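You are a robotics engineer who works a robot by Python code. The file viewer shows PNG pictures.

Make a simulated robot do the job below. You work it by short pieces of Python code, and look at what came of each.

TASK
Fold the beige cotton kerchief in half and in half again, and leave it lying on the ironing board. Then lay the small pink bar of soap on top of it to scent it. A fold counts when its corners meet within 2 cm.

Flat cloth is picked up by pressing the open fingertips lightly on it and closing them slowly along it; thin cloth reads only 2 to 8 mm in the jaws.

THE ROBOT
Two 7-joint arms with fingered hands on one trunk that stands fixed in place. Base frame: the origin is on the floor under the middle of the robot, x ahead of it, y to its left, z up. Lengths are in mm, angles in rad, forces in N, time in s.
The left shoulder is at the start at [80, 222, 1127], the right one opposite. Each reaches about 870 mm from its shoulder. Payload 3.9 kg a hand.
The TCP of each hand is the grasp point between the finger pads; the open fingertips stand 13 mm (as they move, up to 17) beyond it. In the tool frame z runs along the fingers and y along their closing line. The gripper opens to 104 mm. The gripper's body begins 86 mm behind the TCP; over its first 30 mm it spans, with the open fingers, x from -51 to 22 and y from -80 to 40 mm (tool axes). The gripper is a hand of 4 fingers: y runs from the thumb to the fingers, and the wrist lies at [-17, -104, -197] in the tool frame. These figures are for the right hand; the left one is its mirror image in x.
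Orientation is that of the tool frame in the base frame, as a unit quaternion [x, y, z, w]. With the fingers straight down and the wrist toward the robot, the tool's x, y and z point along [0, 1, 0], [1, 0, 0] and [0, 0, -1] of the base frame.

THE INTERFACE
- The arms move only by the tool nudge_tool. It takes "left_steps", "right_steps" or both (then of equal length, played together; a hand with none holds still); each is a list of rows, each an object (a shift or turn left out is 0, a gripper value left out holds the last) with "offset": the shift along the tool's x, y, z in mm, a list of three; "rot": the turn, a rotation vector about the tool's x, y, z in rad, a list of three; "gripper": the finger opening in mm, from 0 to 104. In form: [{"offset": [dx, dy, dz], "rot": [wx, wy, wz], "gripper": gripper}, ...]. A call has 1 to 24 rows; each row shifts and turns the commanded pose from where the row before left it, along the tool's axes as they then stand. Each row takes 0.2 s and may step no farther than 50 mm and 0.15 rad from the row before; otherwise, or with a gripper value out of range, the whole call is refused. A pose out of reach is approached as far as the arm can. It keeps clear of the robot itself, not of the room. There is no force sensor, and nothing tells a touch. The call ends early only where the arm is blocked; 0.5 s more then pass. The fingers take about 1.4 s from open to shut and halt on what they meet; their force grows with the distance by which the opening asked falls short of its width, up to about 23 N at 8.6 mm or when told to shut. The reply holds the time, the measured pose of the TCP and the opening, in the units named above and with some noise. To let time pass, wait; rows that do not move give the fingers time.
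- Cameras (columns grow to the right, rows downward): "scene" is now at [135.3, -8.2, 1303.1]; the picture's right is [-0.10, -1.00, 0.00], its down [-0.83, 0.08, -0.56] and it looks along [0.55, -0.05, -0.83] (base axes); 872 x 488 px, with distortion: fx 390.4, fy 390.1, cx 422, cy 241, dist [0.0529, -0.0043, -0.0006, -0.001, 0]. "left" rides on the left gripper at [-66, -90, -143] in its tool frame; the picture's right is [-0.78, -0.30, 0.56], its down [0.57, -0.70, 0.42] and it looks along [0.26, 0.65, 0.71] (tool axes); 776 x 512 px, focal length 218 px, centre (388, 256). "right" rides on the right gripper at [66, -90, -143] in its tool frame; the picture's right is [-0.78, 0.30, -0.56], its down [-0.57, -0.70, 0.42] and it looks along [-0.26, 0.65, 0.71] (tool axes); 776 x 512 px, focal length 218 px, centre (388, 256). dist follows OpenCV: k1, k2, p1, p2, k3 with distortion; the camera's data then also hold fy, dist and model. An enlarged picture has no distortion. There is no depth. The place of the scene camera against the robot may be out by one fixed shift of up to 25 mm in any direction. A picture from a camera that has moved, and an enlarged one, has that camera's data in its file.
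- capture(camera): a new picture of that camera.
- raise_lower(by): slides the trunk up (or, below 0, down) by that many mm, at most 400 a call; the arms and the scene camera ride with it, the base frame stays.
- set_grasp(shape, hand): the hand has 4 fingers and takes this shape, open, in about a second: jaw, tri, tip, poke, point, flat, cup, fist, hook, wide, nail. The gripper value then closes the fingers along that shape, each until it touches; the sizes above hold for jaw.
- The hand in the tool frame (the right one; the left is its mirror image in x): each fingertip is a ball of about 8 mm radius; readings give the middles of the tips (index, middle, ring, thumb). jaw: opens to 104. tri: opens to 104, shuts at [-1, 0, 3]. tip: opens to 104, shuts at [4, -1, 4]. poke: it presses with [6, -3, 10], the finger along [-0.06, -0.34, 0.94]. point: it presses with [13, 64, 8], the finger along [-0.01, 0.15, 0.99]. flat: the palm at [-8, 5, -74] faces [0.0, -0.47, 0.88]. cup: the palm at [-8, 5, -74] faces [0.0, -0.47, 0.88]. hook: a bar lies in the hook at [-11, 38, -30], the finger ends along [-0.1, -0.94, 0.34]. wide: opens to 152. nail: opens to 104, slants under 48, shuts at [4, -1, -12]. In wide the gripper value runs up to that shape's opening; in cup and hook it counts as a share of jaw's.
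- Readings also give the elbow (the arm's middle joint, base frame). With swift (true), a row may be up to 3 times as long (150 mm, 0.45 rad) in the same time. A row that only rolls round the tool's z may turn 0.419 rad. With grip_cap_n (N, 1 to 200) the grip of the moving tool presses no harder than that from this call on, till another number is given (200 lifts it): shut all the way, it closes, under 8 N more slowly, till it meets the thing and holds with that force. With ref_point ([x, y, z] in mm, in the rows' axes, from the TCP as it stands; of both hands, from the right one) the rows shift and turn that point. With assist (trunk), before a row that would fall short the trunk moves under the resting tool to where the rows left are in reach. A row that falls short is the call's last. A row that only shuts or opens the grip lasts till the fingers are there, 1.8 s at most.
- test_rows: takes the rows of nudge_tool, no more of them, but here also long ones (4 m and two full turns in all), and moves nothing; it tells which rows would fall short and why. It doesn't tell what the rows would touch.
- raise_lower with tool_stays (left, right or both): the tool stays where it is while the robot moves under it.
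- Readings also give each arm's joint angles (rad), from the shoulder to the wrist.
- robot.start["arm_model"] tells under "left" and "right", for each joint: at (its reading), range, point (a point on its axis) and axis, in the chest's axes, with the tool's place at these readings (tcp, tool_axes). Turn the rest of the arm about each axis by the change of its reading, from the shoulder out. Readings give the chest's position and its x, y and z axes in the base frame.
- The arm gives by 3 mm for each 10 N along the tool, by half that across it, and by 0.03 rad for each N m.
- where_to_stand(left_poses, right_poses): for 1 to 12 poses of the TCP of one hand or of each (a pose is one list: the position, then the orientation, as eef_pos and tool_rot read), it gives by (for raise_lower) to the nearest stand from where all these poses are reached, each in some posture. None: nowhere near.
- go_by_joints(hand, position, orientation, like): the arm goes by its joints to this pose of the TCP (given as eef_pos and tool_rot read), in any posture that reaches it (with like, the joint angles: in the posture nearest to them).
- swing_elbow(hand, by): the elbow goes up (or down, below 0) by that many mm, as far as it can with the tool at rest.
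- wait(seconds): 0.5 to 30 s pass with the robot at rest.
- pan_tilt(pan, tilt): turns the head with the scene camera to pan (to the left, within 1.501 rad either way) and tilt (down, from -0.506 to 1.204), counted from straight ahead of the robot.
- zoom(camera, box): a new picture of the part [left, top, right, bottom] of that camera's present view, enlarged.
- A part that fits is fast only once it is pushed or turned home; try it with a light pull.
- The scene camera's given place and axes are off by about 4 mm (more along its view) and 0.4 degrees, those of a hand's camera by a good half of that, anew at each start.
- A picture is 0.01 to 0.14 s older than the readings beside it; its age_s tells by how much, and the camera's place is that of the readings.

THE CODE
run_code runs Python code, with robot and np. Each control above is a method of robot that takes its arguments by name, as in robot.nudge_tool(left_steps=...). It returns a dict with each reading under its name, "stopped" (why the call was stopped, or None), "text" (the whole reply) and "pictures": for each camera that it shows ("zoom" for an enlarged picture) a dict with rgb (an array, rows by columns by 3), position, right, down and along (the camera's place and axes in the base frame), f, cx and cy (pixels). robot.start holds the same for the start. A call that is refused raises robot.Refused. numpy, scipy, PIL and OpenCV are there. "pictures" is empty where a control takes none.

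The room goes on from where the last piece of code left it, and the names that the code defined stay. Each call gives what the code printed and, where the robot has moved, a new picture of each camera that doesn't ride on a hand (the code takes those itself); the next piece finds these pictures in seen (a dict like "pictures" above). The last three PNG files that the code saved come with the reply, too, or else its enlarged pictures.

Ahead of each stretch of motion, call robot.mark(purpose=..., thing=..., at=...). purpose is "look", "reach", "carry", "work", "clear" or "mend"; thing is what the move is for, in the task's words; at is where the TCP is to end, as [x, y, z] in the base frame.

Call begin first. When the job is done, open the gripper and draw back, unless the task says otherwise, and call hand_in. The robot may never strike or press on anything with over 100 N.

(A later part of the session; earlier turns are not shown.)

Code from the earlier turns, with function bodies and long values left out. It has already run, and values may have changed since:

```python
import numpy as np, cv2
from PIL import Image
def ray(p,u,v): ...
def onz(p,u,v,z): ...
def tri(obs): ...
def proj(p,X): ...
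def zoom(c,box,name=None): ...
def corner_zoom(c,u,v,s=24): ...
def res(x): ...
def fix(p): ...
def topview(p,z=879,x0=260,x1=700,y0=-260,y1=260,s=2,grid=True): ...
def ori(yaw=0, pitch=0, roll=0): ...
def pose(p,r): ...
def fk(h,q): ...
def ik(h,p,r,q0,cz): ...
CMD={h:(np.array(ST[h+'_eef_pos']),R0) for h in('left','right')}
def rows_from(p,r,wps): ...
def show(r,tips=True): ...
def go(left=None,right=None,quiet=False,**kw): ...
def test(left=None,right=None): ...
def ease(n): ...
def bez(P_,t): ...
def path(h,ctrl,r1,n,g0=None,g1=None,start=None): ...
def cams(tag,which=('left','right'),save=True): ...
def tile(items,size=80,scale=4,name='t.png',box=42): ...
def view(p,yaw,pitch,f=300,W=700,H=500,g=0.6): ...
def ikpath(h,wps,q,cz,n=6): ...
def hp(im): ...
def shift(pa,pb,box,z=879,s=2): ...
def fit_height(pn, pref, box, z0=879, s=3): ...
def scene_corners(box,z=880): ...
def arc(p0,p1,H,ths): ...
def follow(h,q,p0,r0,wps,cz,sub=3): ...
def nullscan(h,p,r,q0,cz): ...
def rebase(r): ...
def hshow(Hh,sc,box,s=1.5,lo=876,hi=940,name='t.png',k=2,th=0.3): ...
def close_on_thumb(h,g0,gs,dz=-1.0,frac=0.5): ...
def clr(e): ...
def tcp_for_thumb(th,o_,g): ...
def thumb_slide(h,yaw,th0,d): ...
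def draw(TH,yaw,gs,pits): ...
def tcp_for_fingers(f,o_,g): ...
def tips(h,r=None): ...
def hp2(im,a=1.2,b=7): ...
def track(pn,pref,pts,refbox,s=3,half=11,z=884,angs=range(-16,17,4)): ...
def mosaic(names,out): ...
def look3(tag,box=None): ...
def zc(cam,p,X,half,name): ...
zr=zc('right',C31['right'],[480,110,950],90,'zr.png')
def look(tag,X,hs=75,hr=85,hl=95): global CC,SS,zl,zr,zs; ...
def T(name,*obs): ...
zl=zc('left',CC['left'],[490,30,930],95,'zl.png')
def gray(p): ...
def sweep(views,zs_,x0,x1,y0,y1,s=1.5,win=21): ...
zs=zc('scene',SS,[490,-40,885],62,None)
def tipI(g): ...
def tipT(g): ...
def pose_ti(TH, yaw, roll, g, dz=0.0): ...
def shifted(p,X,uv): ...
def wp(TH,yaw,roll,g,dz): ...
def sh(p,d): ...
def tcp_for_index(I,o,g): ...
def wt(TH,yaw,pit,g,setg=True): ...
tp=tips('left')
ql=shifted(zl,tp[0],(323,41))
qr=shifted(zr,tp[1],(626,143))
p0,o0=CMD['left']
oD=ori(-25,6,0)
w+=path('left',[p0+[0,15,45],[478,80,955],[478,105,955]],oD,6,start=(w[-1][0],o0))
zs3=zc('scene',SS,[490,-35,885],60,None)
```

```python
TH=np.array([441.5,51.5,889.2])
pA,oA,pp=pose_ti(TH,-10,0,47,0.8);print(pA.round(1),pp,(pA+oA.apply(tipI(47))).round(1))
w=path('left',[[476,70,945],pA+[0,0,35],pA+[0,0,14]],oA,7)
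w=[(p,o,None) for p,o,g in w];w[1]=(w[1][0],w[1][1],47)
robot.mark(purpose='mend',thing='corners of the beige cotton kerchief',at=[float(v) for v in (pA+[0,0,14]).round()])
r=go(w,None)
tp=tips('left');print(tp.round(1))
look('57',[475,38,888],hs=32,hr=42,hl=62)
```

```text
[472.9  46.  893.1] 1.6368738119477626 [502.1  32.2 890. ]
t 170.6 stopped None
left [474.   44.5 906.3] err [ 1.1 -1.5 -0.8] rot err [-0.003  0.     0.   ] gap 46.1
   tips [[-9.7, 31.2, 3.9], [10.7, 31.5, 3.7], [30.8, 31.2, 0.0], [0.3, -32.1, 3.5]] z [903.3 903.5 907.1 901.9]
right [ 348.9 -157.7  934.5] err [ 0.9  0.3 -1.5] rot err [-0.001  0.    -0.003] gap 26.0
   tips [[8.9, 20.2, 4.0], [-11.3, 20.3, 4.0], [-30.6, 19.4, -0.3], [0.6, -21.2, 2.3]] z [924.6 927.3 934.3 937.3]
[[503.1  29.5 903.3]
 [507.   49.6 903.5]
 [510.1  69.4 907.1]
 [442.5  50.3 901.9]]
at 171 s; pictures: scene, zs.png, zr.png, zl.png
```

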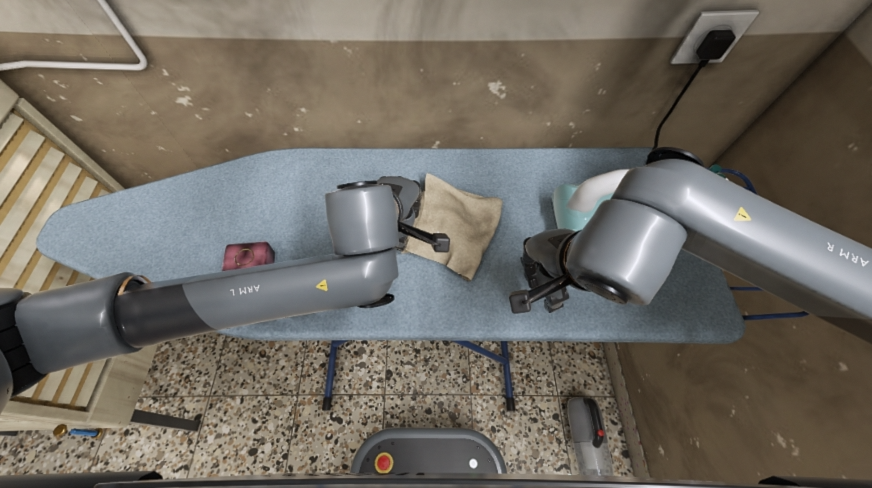

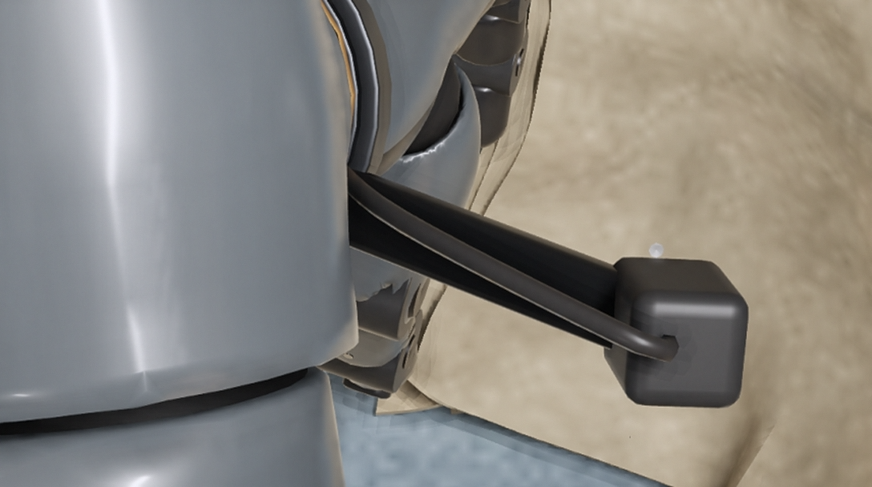

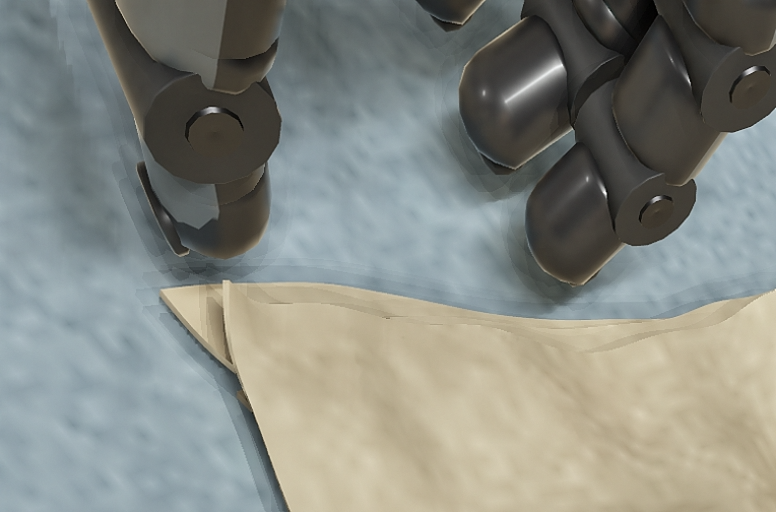

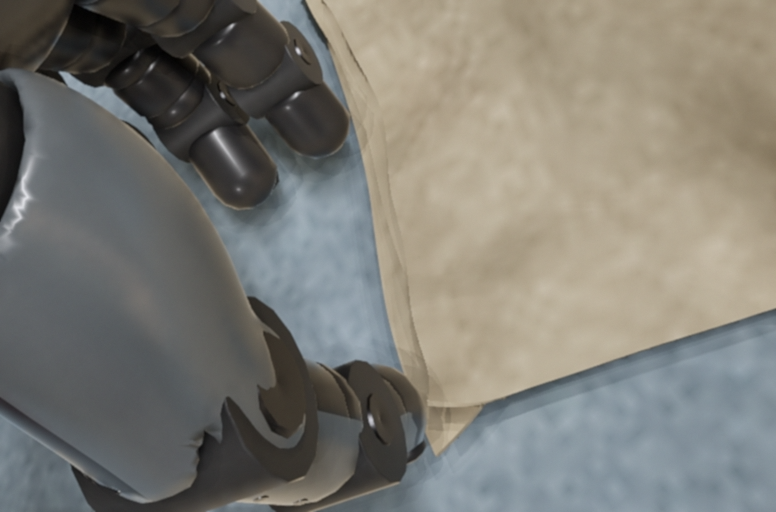

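```python
ql=shifted(zl,tp[0],(315,122));qr=shifted(zr,tp[0],(567,238))
zd=zc('left',CC['left'],[500,28,886],20,None);qd=sh(zd,np.array(ql['position'])-np.array(zl['position']))
zb=zc('right',CC['right'],[500,28,886],16,None);qb=sh(zb,np.array(qr['position'])-np.array(zr['position']))
outs=[]
for p in (qd,qb):
    im=topview(p,883,480,525,10,50,12)
    cv2.circle(im,(int((50-tp[0][1])*12),int((525-tp[0][0])*12)),4,(255,0,0),-1);outs.append(im)
Image.fromarray(np.hstack(outs)).save('z1.png')
print('BR',onz(ql,437,456,881).round(1),onz(qr,160,291,881).round(1),'TR',onz(qr,236,395,880.5).round(1))
```

```text
shift [-0.3 -2.2 -0.8]
shift [1.7 3.4 4. ]
BR [438.9  51.5 881. ] [440.8  53.1 881. ] TR [440.5  35.7 880.5]
at 171 s; pictures: z1.png
```

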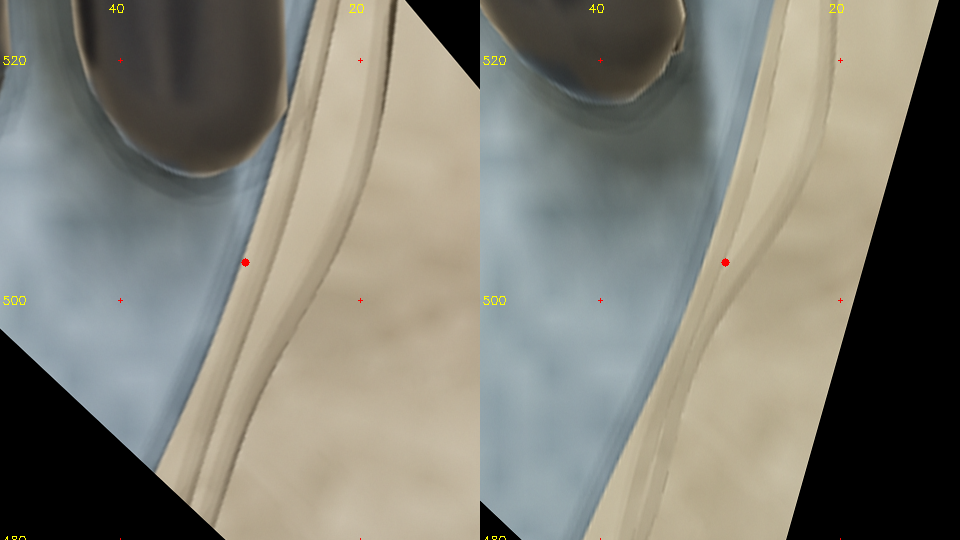

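```python
from scipy.optimize import least_squares
def pose2(TH,IX,roll=0):
    TH=np.array(TH,float);IX=np.array(IX,float)
    def f(v): return ori(v[0],v[1],roll).apply(np.array([-9.5,7.7+v[2]/2,4])-tipT(v[2]))-(IX-TH)
    v=least_squares(f,[-12,2,45]).x;o=ori(v[0],v[1],roll)
    return (TH-o.apply(tipT(v[2])),o,float(v[2]))
E=np.array([-1.0,1.3,0])
th0=np.array([442.5,49.5,889.3])+E;ix0=np.array([508,25.8,889.8])+E
w=[pose2(th0+[0,0,7],ix0+[0,0,7]),pose2(th0+[0,0,1.5],ix0+[0,0,1.5]),pose2(th0,ix0)]
w[1]=(w[1][0],w[1][1],None);w[2]=(w[2][0],w[2][1],None)
w.append(w[2])
for t in (1/3,2/3,1):
    w.append(pose2(th0+t*np.array([1.5,-6,0]),ix0+t*np.array([-12,2.5,0])))
w.append((w[-1][0],w[-1][1],None))
print([None if x[2] is None else round(x[2],1) for x in w])
robot.mark(purpose='mend',thing='corners of the beige cotton kerchief',at=[float(v) for v in w[-1][0].round()])
r=go(w,None)
tp=tips('left');print(tp.round(1))
look('58',[475,35,888],hs=32,hr=42,hl=62)
```

```text
[52.8, None, None, None, 47.6, 42.3, 37.1, None]
t 172.7 stopped None
left [471.6  41.7 892.7] err [ 1.8 -0.2 -0.4] rot err [-0.006 -0.004 -0.002] gap 25.8
   tips [[-8.6, 18.5, 2.9], [10.5, 21.3, 2.9], [31.0, 17.6, 0.0], [0.4, -15.8, 1.1]] z [890.5 890.4 893.1 891.1]
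right [ 348.8 -157.6  934.5] err [ 0.8  0.4 -1.5] rot err [-0.001  0.    -0.003] gap 26.0
   tips [[8.9, 20.2, 4.0], [-11.3, 20.3, 4.0], [-30.6, 19.4, -0.3], [0.6, -21.2, 2.3]] z [924.6 927.3 934.3 937.3]
[[489.1  31.1 890.5]
 [494.   49.8 890.4]
 [492.5  70.6 893.1]
 [456.   43.8 891.1]]
at 173 s; pictures: scene, zs.png, zr.png, zl.png
```

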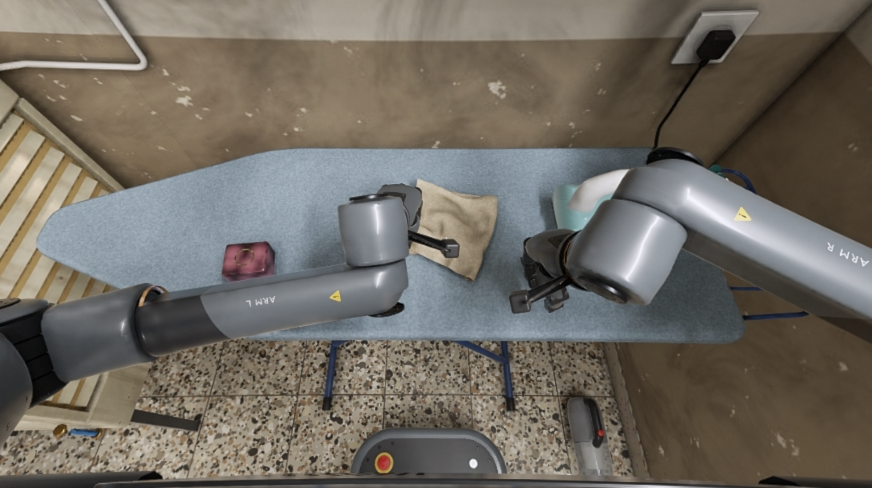

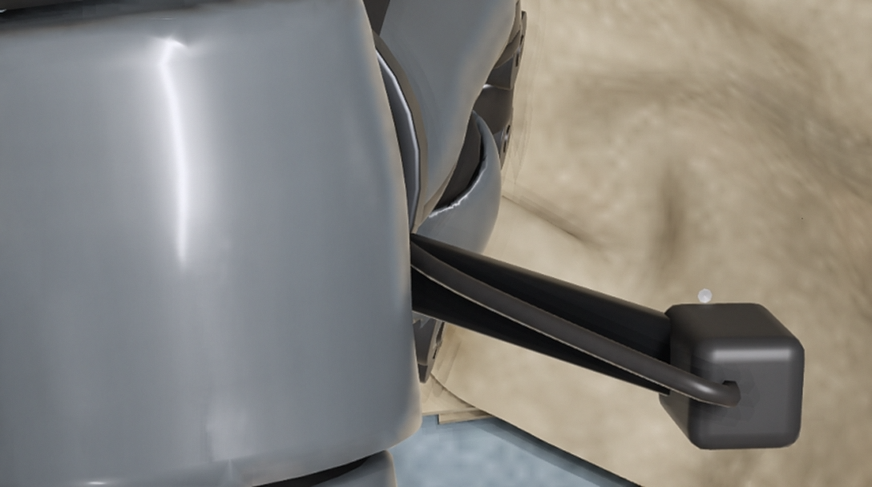

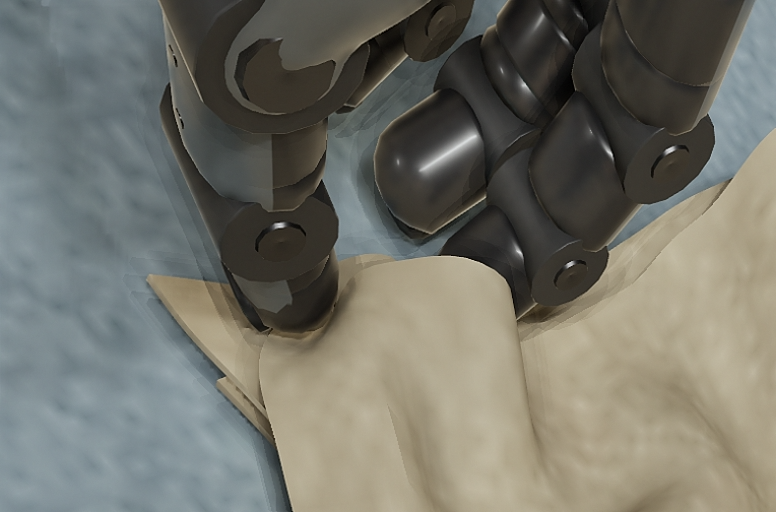

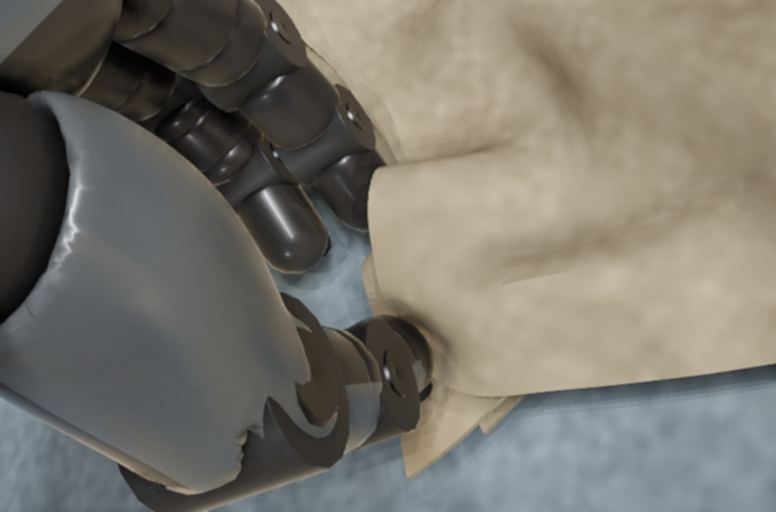

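```python
p0,o0=CMD['left']
w=[(p0+[-1,0,0.7],o0,41),(p0+[-2,0,1.4],o0,44),(p0+[-2.5,0,2.2],o0,None),(p0+[-2.5,0,6],o0,None),(p0+[-2,3,18],o0,None)]
w+=path('left',[p0+[0,15,45],[474,75,950],[474,95,950]],ori(-25,6,0),6,start=(w[-1][0],o0))
robot.mark(purpose='clear',thing='beige cotton kerchief',at=[474,95,950])
r=go(w,None)
look('59',[468,38,886],hs=22,hr=28,hl=42)
```

```text
t 175.4 stopped None
left [474.9  94.4 949. ] err [ 0.9 -0.6 -1. ] rot err [-0.005 -0.     0.004] gap 45.0
   tips [[-9.2, 29.7, 3.5], [10.7, 29.0, 3.8], [31.4, 30.3, 0.1], [0.5, -31.1, 3.4]] z [948.7 948.3 952.  942.3]
right [ 348.7 -157.6  934.4] err [ 0.7  0.4 -1.6] rot err [-0.001  0.    -0.003] gap 26.0
   tips [[8.9, 20.2, 4.0], [-11.3, 20.3, 4.0], [-30.6, 19.4, -0.3], [0.6, -21.2, 2.3]] z [924.5 927.2 934.2 937.2]
at 175 s; pictures: scene, zs.png, zr.png, zl.png
```

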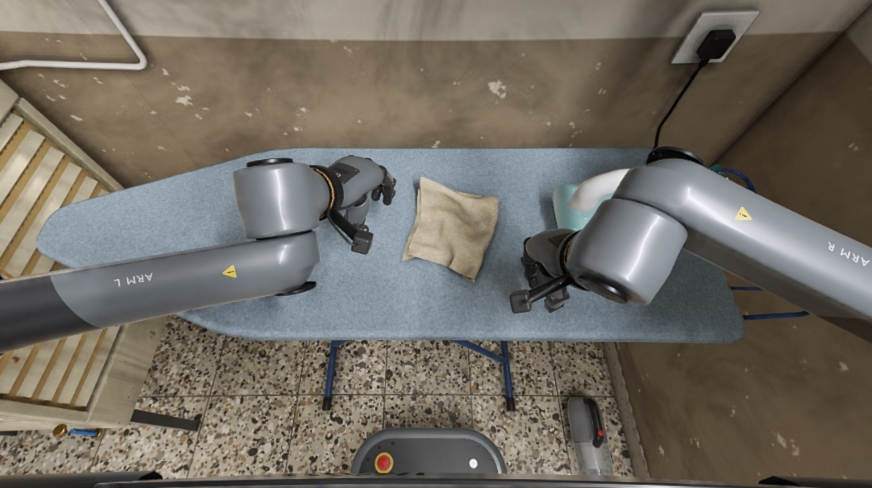

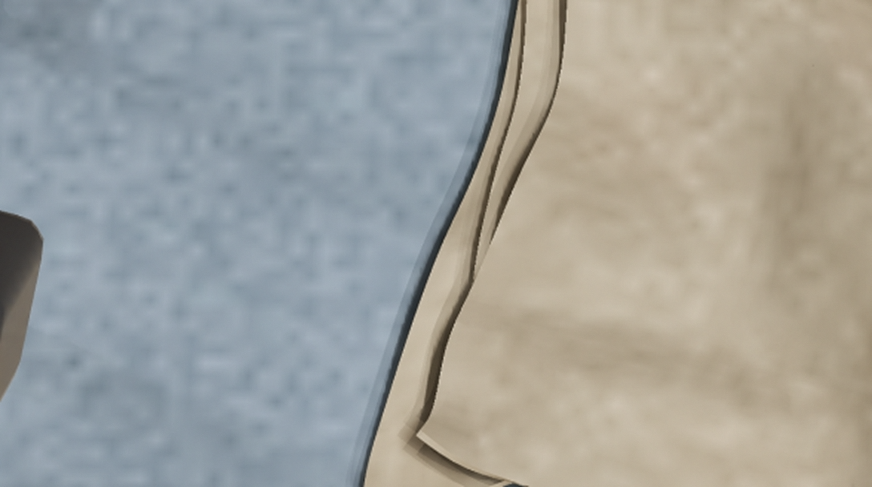

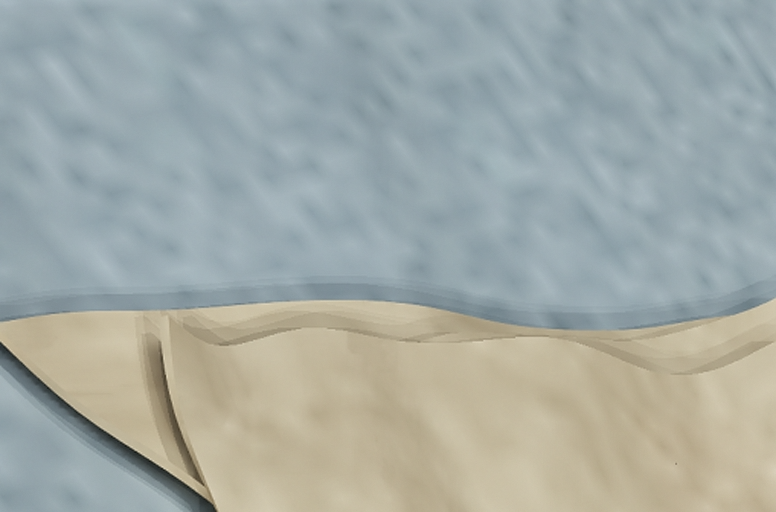

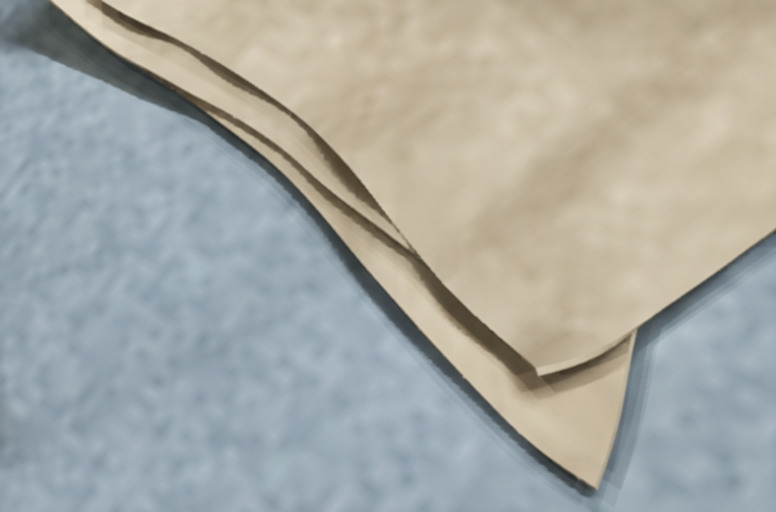

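```python
za=zc('scene',SS,[440,38,884],18,'z1.png');zb=zc('right',CC['right'],[438,38,884],22,'z2.png')
print('left: BR',onz(zl,597,489,881).round(1),'TL',onz(zl,537,372,888).round(1),'Btop edge',[onz(zl,*a,883)[:2].round(1).tolist() for a in ((415,253),(300,165),(200,100))])
zs3=zc('scene',SS,[490,-35,885],60,None);Image.fromarray(topview(zs3,882,360,630,-160,100,3)).save('top.png')
```

```text
left: BR [424.5  51.7 881. ] TL [437.5  42.6 888. ] Btop edge [[467.0, 34.3], [495.6, 29.8], [523.9, 27.1]]
at 175 s; pictures: z1.png, z2.png, top.png
```

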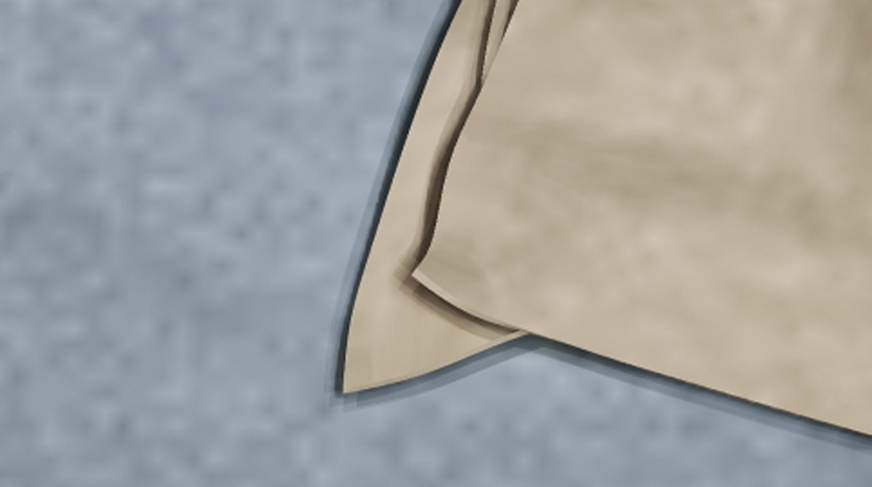

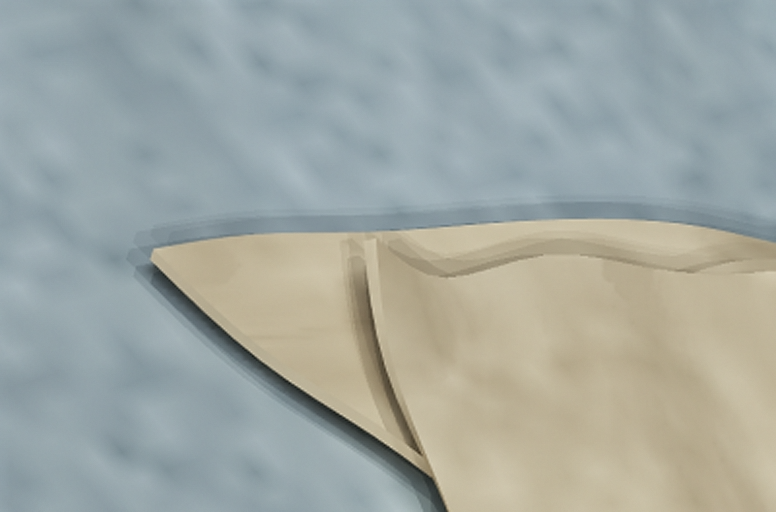

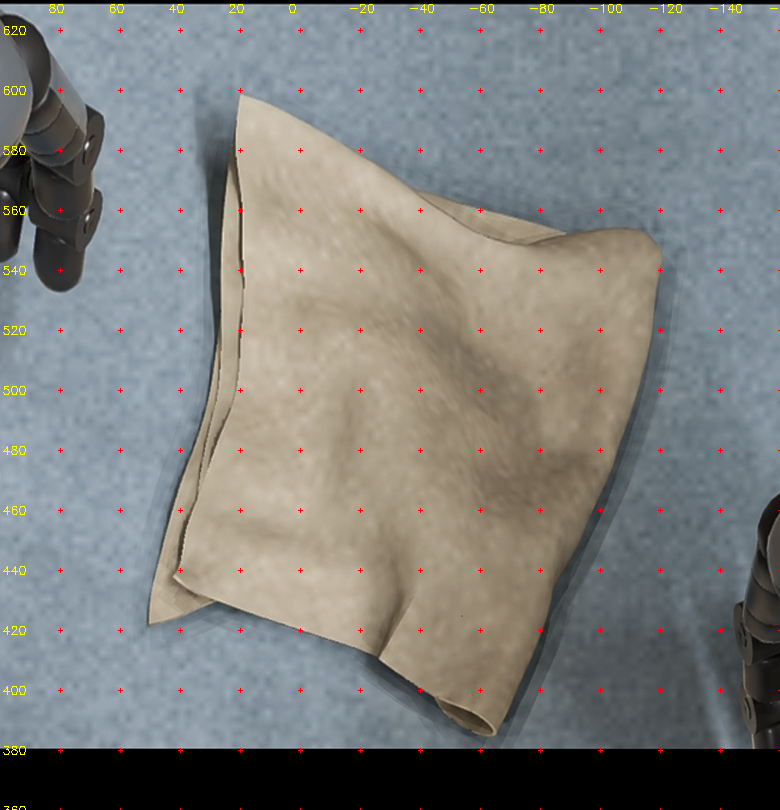

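```python
oE=ori(-8,12,0);gE=44
THh=np.array([447,47.5,902.])
pE=tcp_for_thumb(THh,oE,gE)
w=path('left',[[474,70,942],pE+[0,0,22],pE],oE,6)
robot.mark(purpose='mend',thing='corners of the beige cotton kerchief',at=[float(v) for v in pE.round()])
r=go(w,None)
tp=tips('left');print(tp.round(1))
look('60',[462,42,890],hs=32,hr=42,hl=62)
```

```text
t 177.0 stopped None
left [478.7  41.8 911.5] err [ 2.8 -1.6  0.2] rot err [ 0.003 -0.004 -0.004] gap 45.0
   tips [[-9.2, 29.7, 3.5], [10.7, 29.0, 3.8], [31.4, 30.3, 0.1], [0.5, -31.1, 3.4]] z [914.3 914.  917.9 901.6]
right [ 348.7 -157.5  934.6] err [ 0.7  0.5 -1.4] rot err [-0.001  0.    -0.003] gap 26.0
   tips [[8.9, 20.2, 4.0], [-11.3, 20.3, 4.0], [-30.6, 19.4, -0.3], [0.6, -21.2, 2.3]] z [924.7 927.4 934.4 937.4]
[[506.8  28.4 914.3]
 [509.1  48.2 914. ]
 [512.5  68.6 917.9]
 [449.4  46.6 901.6]]
at 177 s; pictures: scene, zs.png, zr.png, zl.png
```

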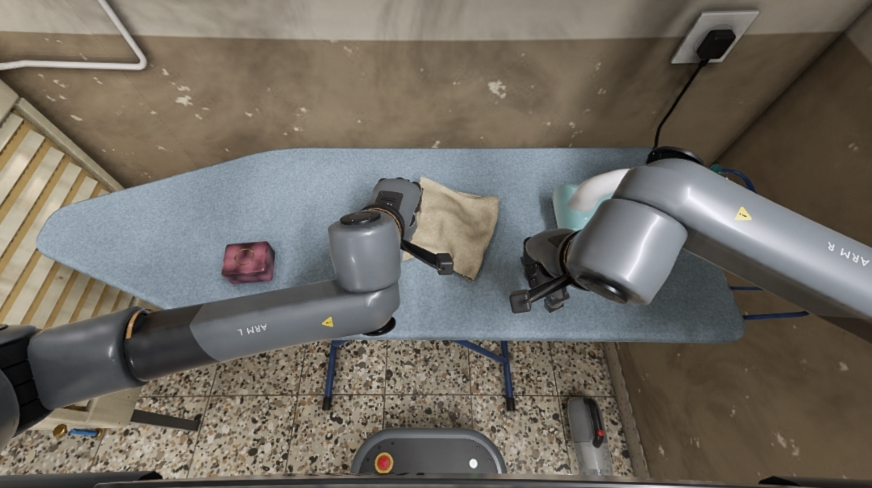

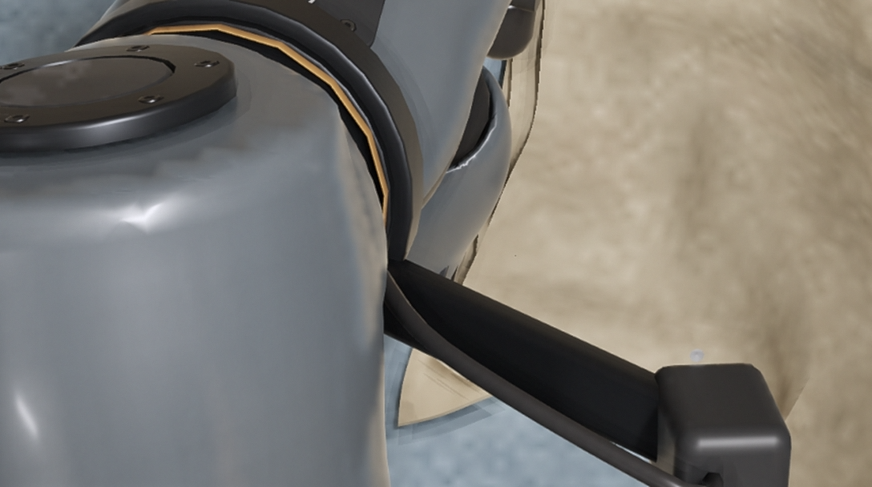

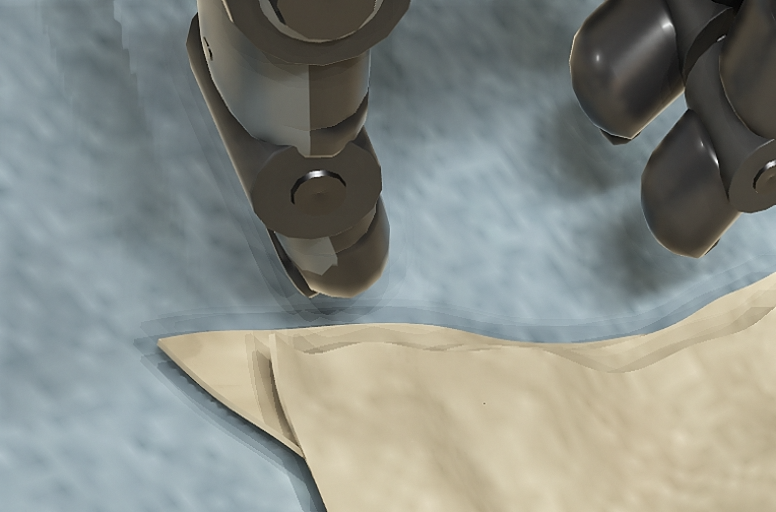

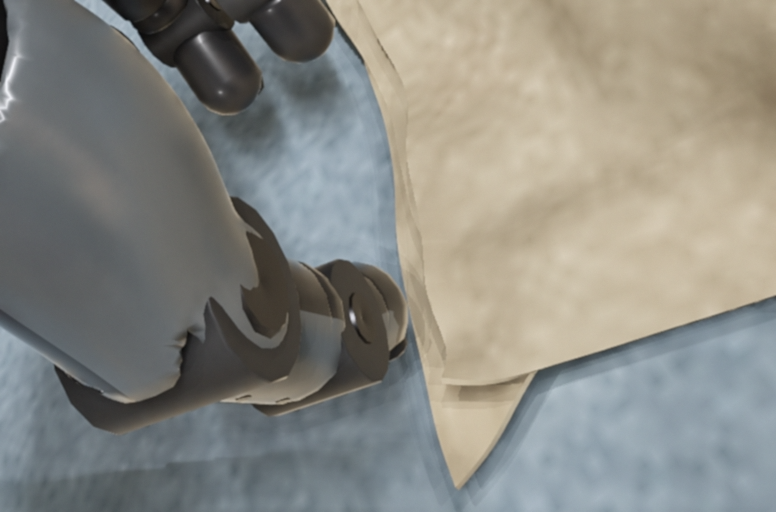

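```python
print(proj(zl,tp).round(),proj(zr,tp).round())
ql=shifted(zl,tp[3],(366,304));qr=shifted(zr,tp[3],(338,246))
outs=[]
for p in (ql,qr):
    im=topview(p,881.5,415,480,20,60,10)
    cv2.circle(im,(int((60-tp[3][1])*10),int((480-tp[3][0])*10)),4,(255,0,0),-1);outs.append(im)
Image.fromarray(np.hstack(outs)).save('z1.png')
print('BR',onz(ql,458,489,881).round(1),onz(qr,158,341,881).round(1))
```

```text
[[305.  24.]
 [239.  76.]
 [160. 114.]
 [364. 302.]] [[ 683.  165.]
 [ 614.   47.]
 [ 555. -108.]
 [ 326.  186.]]
shift [0.4 0.1 0.3]
shift [1.2 5.2 4.5]
BR [423.8  52.7 881. ] [425.9  53.9 881. ]
at 177 s; pictures: z1.png
```

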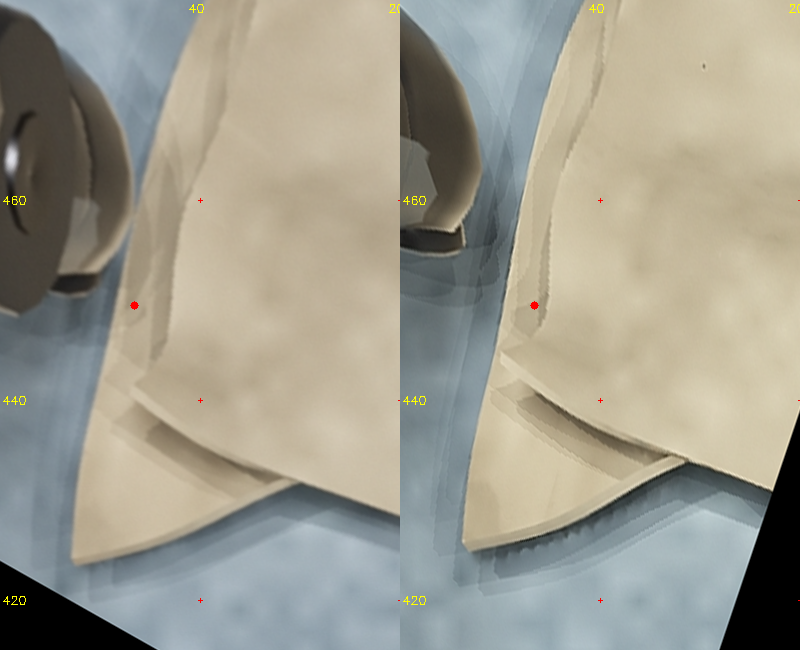

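```python
w=[(tcp_for_thumb(THh+np.array(d),oE,gE),oE,None) for d in ((0,0,-7),(0,0,-12.5),(0,0,-14.2),(2,-0.4,-14.2),(7,-1.5,-14.2),(13,-2.8,-14.2),(18,-3.9,-14.2),(20,-4.3,-14.2))]
robot.mark(purpose='mend',thing='corners of the beige cotton kerchief',at=[float(v) for v in w[-1][0].round()])
r=go(w,None)
tp=tips('left');print(tp.round(1))
look('61',[462,40,888],hs=32,hr=42,hl=62)
```

```text
t 179.0 stopped None
left [496.6  37.9 899.1] err [ 0.7 -1.2  2. ] rot err [ 0.001  0.002 -0.004] gap 44.5
   tips [[-9.2, 29.7, 3.5], [10.7, 29.0, 3.8], [31.4, 30.3, 0.1], [0.5, -31.1, 3.4]] z [901.8 901.4 905.3 889.4]
right [ 347.1 -158.4  934.5] err [-0.9 -0.4 -1.5] rot err [ 0.001 -0.001 -0.003] gap 26.0
   tips [[8.9, 20.2, 4.0], [-11.3, 20.3, 4.0], [-30.6, 19.4, -0.3], [0.6, -21.2, 2.3]] z [924.6 927.3 934.2 937.3]
[[524.8  24.5 901.8]
 [527.   44.3 901.4]
 [530.5  64.7 905.3]
 [467.2  42.7 889.4]]
at 179 s; pictures: scene, zs.png, zr.png, zl.png
```

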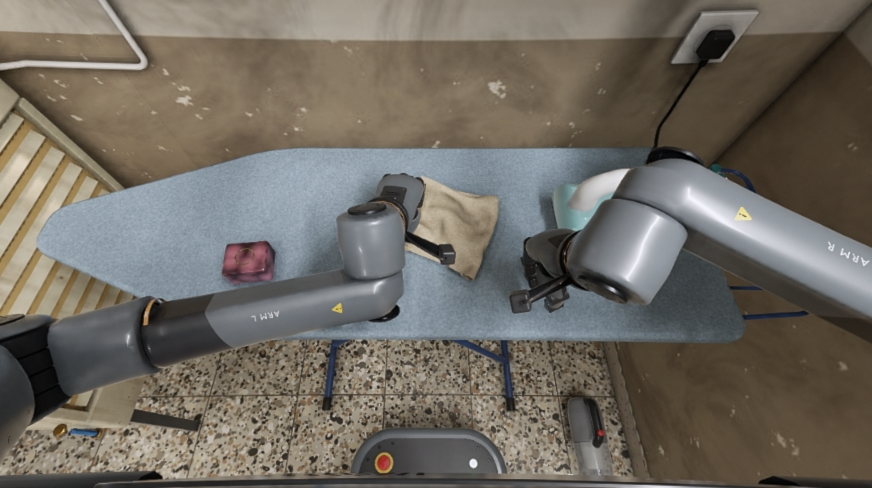

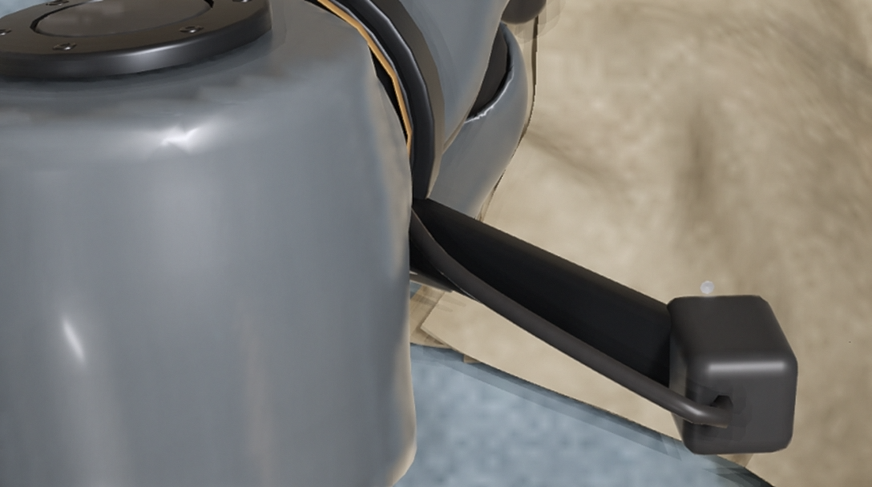

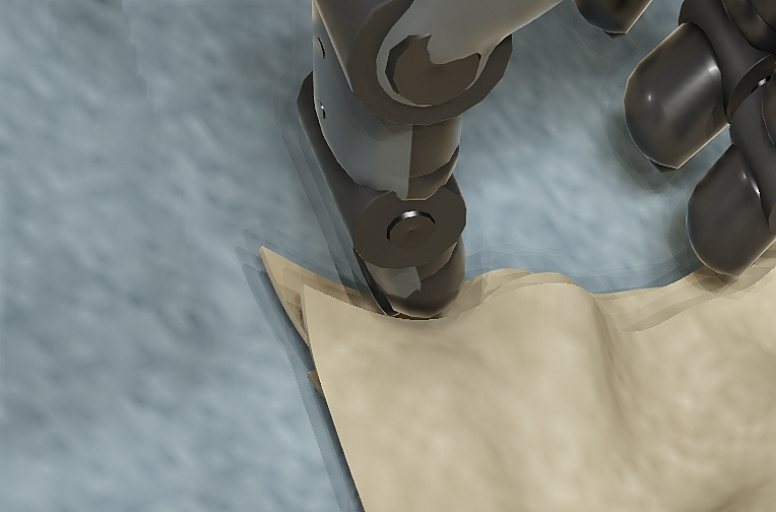

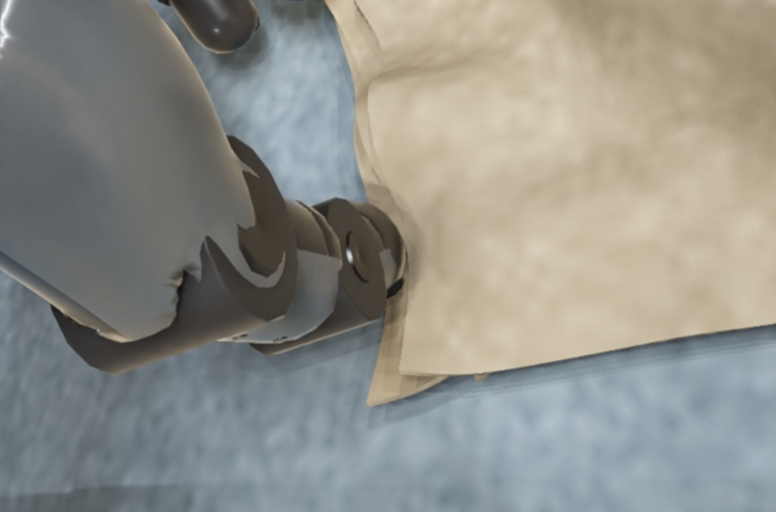

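```python
ql=sh(zl,np.array([0.4,0.1,0.3]));qr=sh(zr,np.array([1.2,5.2,4.5]))
pin=tp[3]
T('BR',(qr,261,247),(ql,367,405));T('TL',(qr,304,284),(ql,401,373));T('TR',(qr,308,375),(ql,481,381))
print('TR',onz(qr,308,375,880.5).round(1),onz(ql,481,381,880.5).round(1),'BR',onz(qr,261,247,881).round(1),onz(ql,367,405,881).round(1))
```

```text
BR [442.   52.3 892. ] [0.3 0.3] rel [-25.  10.   3.] d 27.1
TL [440.   42.5 897.2] [0.4 0.4] rel [-27.  -0.   8.] d 28.3
TR [435.7  34.4 889.6] [0.2 0.2] rel [-31.  -8.   0.] d 32.6
TR [443.   39.3 880.5] [440.1  37.7 880.5] BR [451.1  59.2 881. ] [448.   57.9 881. ]
at 179 s; pictures: none, as the robot has not moved
```

```python
T1=THh+np.array([20,-4.3,-14.2])
w=[]
for d,yw in (((0,-2,0),-4),((0,-4.5,0),1),((0,-5.5,0),4),((0,-5,3),4),((0,-2,10),4),((0,8,24),2)):
    o=ori(yw,12,0);w.append((tcp_for_thumb(T1+np.array(d),o,gE),o,None))
w+=path('left',[[485,80,948],[474,100,950]],ori(-15,6,0),5,start=(w[-1][0],w[-1][1]))
robot.mark(purpose='mend',thing='corners of the beige cotton kerchief',at=[474,100,950])
r=go(w,None)
look('62',[448,40,885],hs=20,hr=24,hl=36)
```

```text
t 181.5 stopped None
left [475.4  98.7 950.6] err [ 1.4 -1.3  0.6] rot err [-0.006 -0.01   0.003] gap 44.0
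   tips [[-9.2, 29.7, 3.5], [10.7, 29.0, 3.8], [31.4, 30.3, 0.1], [0.5, -31.1, 3.4]] z [950.6 950.1 953.9 943.6]
right [ 347.7 -158.6  935.1] err [-0.3 -0.6 -0.9] rot err [-0.001  0.    -0.003] gap 26.0
   tips [[8.9, 20.2, 4.0], [-11.3, 20.3, 4.0], [-30.6, 19.4, -0.3], [0.6, -21.2, 2.3]] z [925.2 927.9 934.9 937.9]
at 182 s; pictures: scene, zs.png, zr.png, zl.png
```

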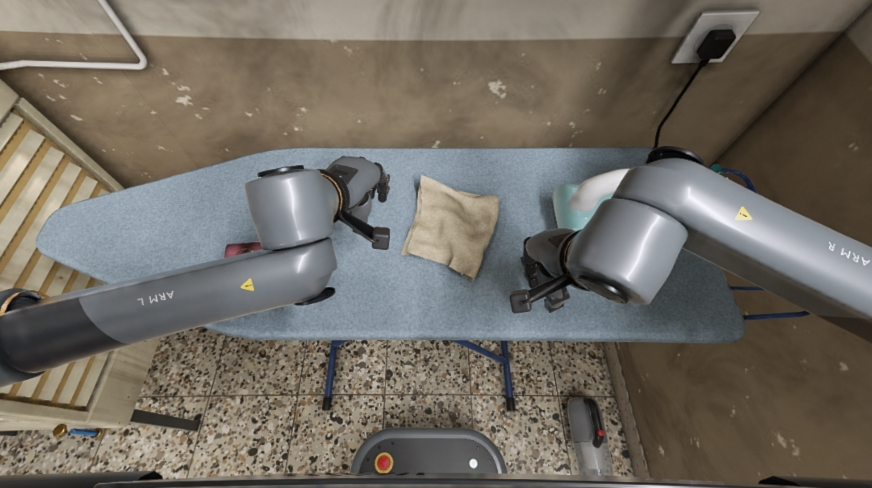

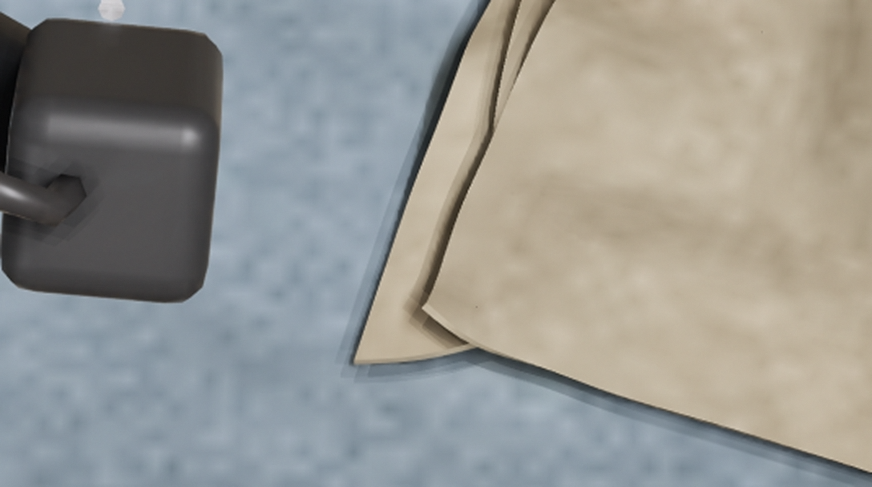

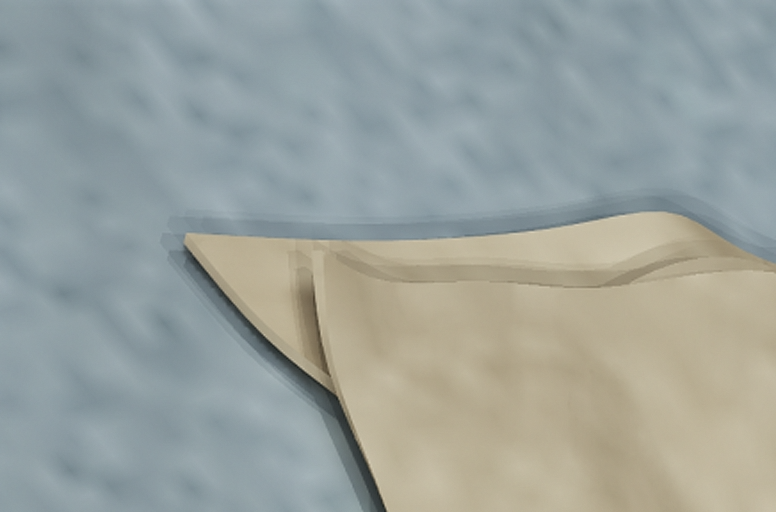

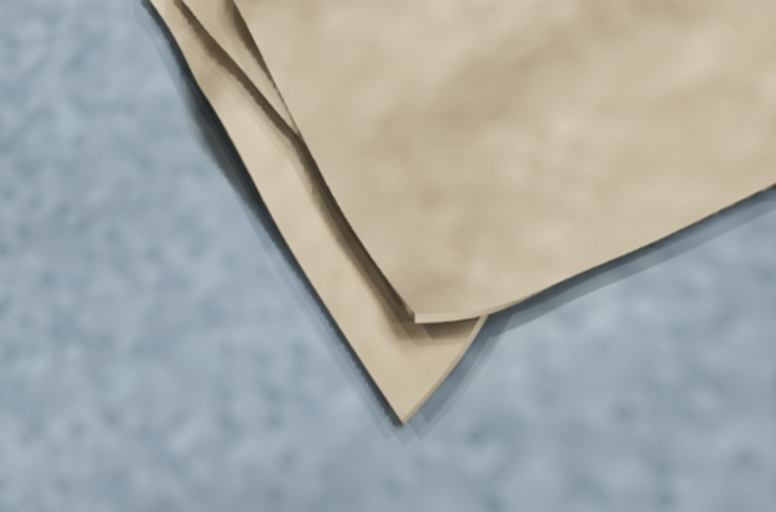

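```python
print('BR',onz(zs,354,363,881).round(1),'TL',onz(zs,422,307,888).round(1),'cross',onz(zs,476,346,882).round(1),'Btop edge',[onz(zs,*a,884)[:2].round(1).tolist() for a in ((495,128),(520,5))])
pin=np.array([430,50,881.])
qr=sh(zr,np.array([1.2,5.2,4.5]))
T('BR',(zs,354,363),(zl,403,423),(qr,185,235));T('TL',(zs,422,307),(zl,415,317),(qr,315,250))
zs3=zc('scene',SS,[490,-35,885],60,None);Image.fromarray(topview(zs3,882,360,630,-160,100,3)).save('top.png')
zr3=zc('right',CC['right'],[420,-20,885],50,'z1.png')
```

```text
BR [433.2  53.  881. ] TL [438.   43.5 888. ] cross [435.2  36.3 882. ] Btop edge [[468.6, 34.1], [488.9, 30.8]]
BR [431.7  53.6 887.3] [1.9 1.2 1.3] rel [2. 4. 6.] d 7.4
TL [435.5  44.  896.1] [1.9 1.1 1.2] rel [ 6. -6. 15.] d 17.2
at 182 s; pictures: top.png, z1.png
```

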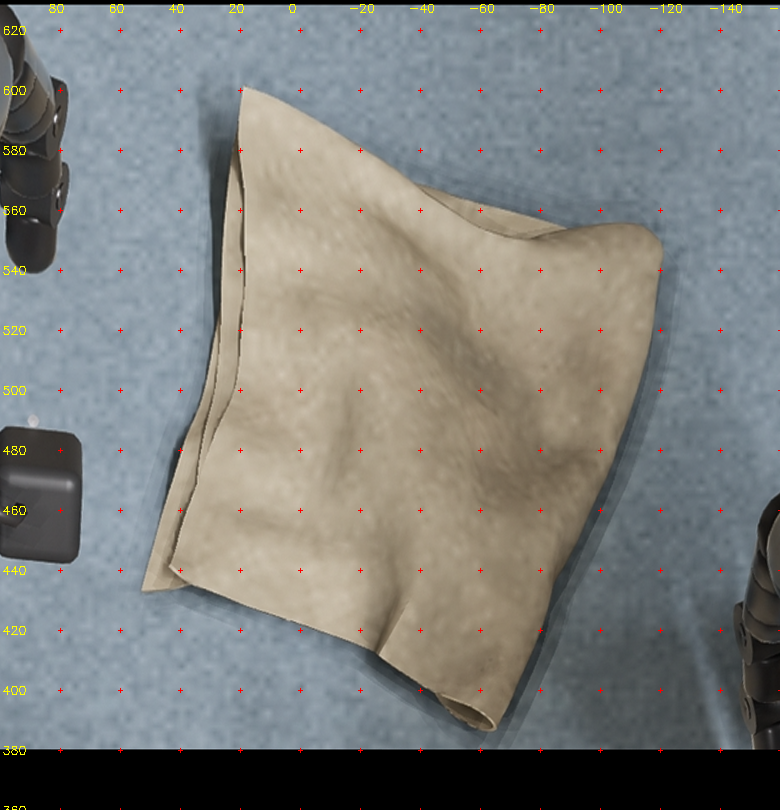

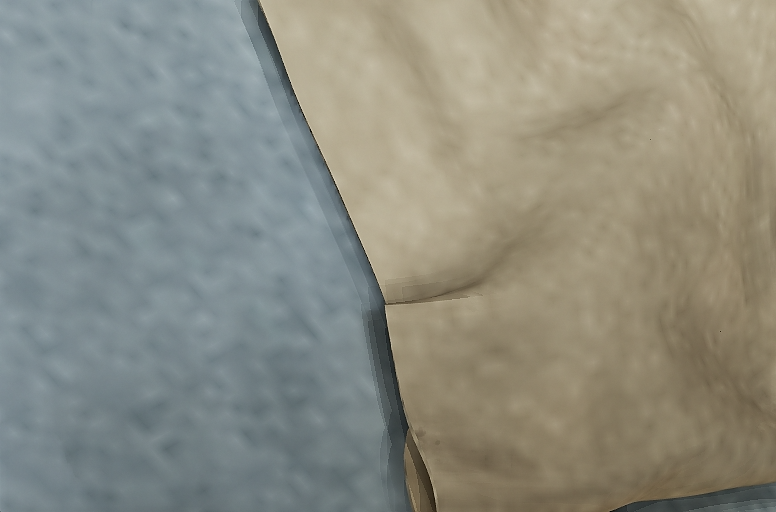

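```python
oG=ori(-78,16,10)
w=path('left',[[468,112,945],[456,112,926]],oG,11,g0=44,g1=26)
w=[(p,o,None) for p,o,g in w];w[3]=(w[3][0],w[3][1],35);w[6]=(w[6][0],w[6][1],26)
print(test(w,None),max(np.linalg.norm(x['rot']) for x in rows_from(*CMD['left'],w)))
print((w[-1][0]+oG.apply([-66,-90,-143])).round(),(w[-1][0]+oG.apply([17,-104,-197])).round())
robot.mark(purpose='look',thing='hidden corner of the beige cotton kerchief',at=[456,112,926])
r=go(w,None)
CC=cams('63',save=False)
zl=zc('left',CC['left'],[452,38,885],24,'zl.png');zl4=zc('left',CC['left'],[560,20,895],36,'z1.png')
print(CC['left']['position'])
```

```text
every row is in reach
left fingertips at the last pose, as now bent (base frame): [[455.0, 79.0, 928.0], [474.0, 84.0, 932.0], [494.0, 91.0, 939.0], [452.0, 139.0, 914.0]] 0.13564356817293266
[ 343.  213. 1026.] [ 407.  259. 1087.]
t 184.1 stopped None
left [459.2 111.5 924.7] err [ 3.2 -0.5 -1.3] rot err [-0.001 -0.01  -0.001] gap 27.9
   tips [[-8.3, 19.8, 3.4], [11.4, 21.3, 2.9], [30.4, 20.5, -0.6], [-0.6, -21.6, 1.7]] z [925.5 929.9 936.3 917. ]
right [ 348.  -158.8  935. ] err [ 0.  -0.8 -1. ] rot err [-0.001  0.    -0.003] gap 26.0
   tips [[8.9, 20.2, 4.0], [-11.3, 20.3, 4.0], [-30.6, 19.4, -0.3], [0.6, -21.2, 2.3]] z [925.1 927.8 934.8 937.8]
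[ 342.7  213.2 1023.6]
at 184 s; pictures: scene, zl.png, z1.png
```

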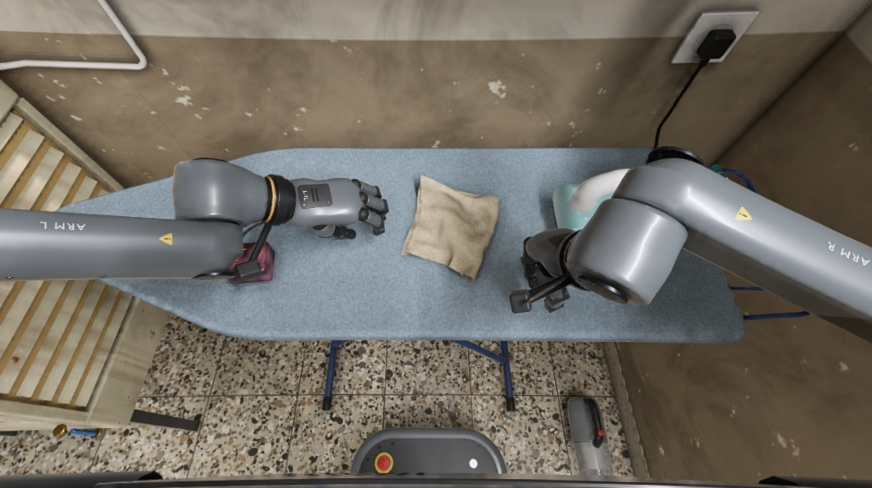

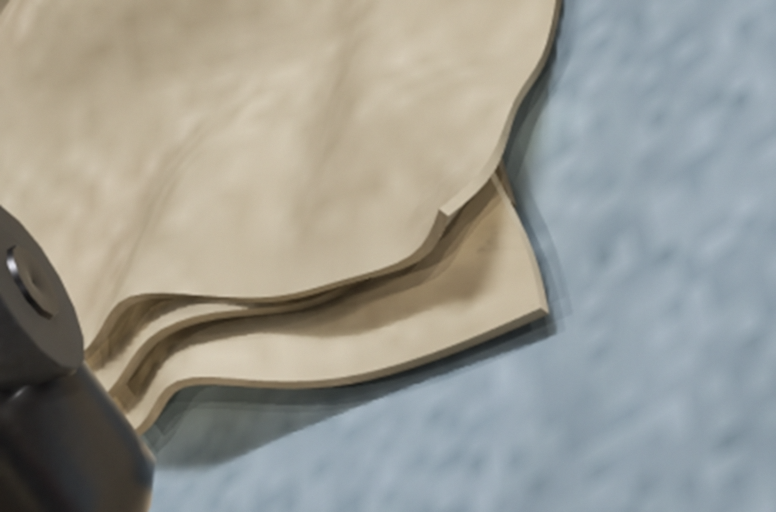

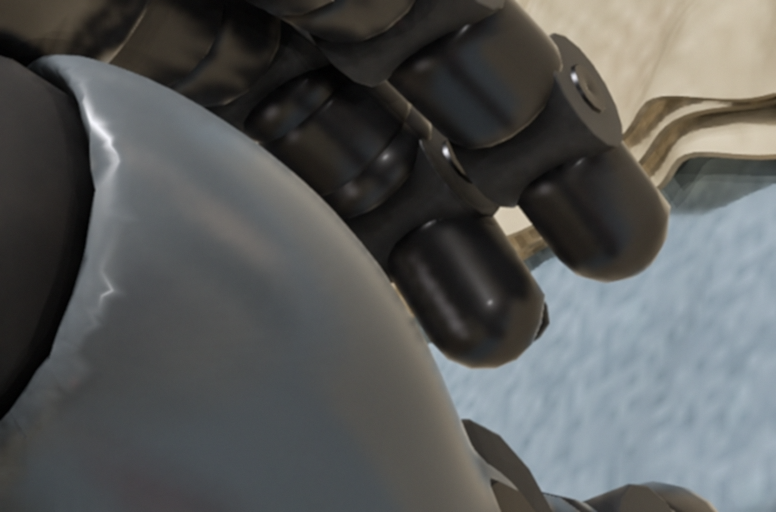

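```python
ims=[]
for k in range(6):
    z=zc('left',CC['left'],[445,39,886],10,None);ims.append(z['rgb'].astype(np.float32))
m=np.mean(ims,0);g=m.mean(2);lo,hi=np.percentile(g,0.2),np.percentile(g,80)
e=np.clip((m-lo)/(hi-lo),0,1)**0.9*235
Image.fromarray(e.astype(np.uint8)).resize((1164,768),Image.LANCZOS).save('z1.png')
ZZ9=z
print(z['f'],proj(z,[[433,53,882],[438,43.5,890],[447,37,886],[452,36.5,886],[437,35.4,880.5]]).round()*1.5)
```

```text
3489.8 [[900.  526.5]
 [670.5 342. ]
 [565.5 388.5]
 [484.5 436.5]
 [807.  313.5]]
at 184 s; pictures: z1.png
```

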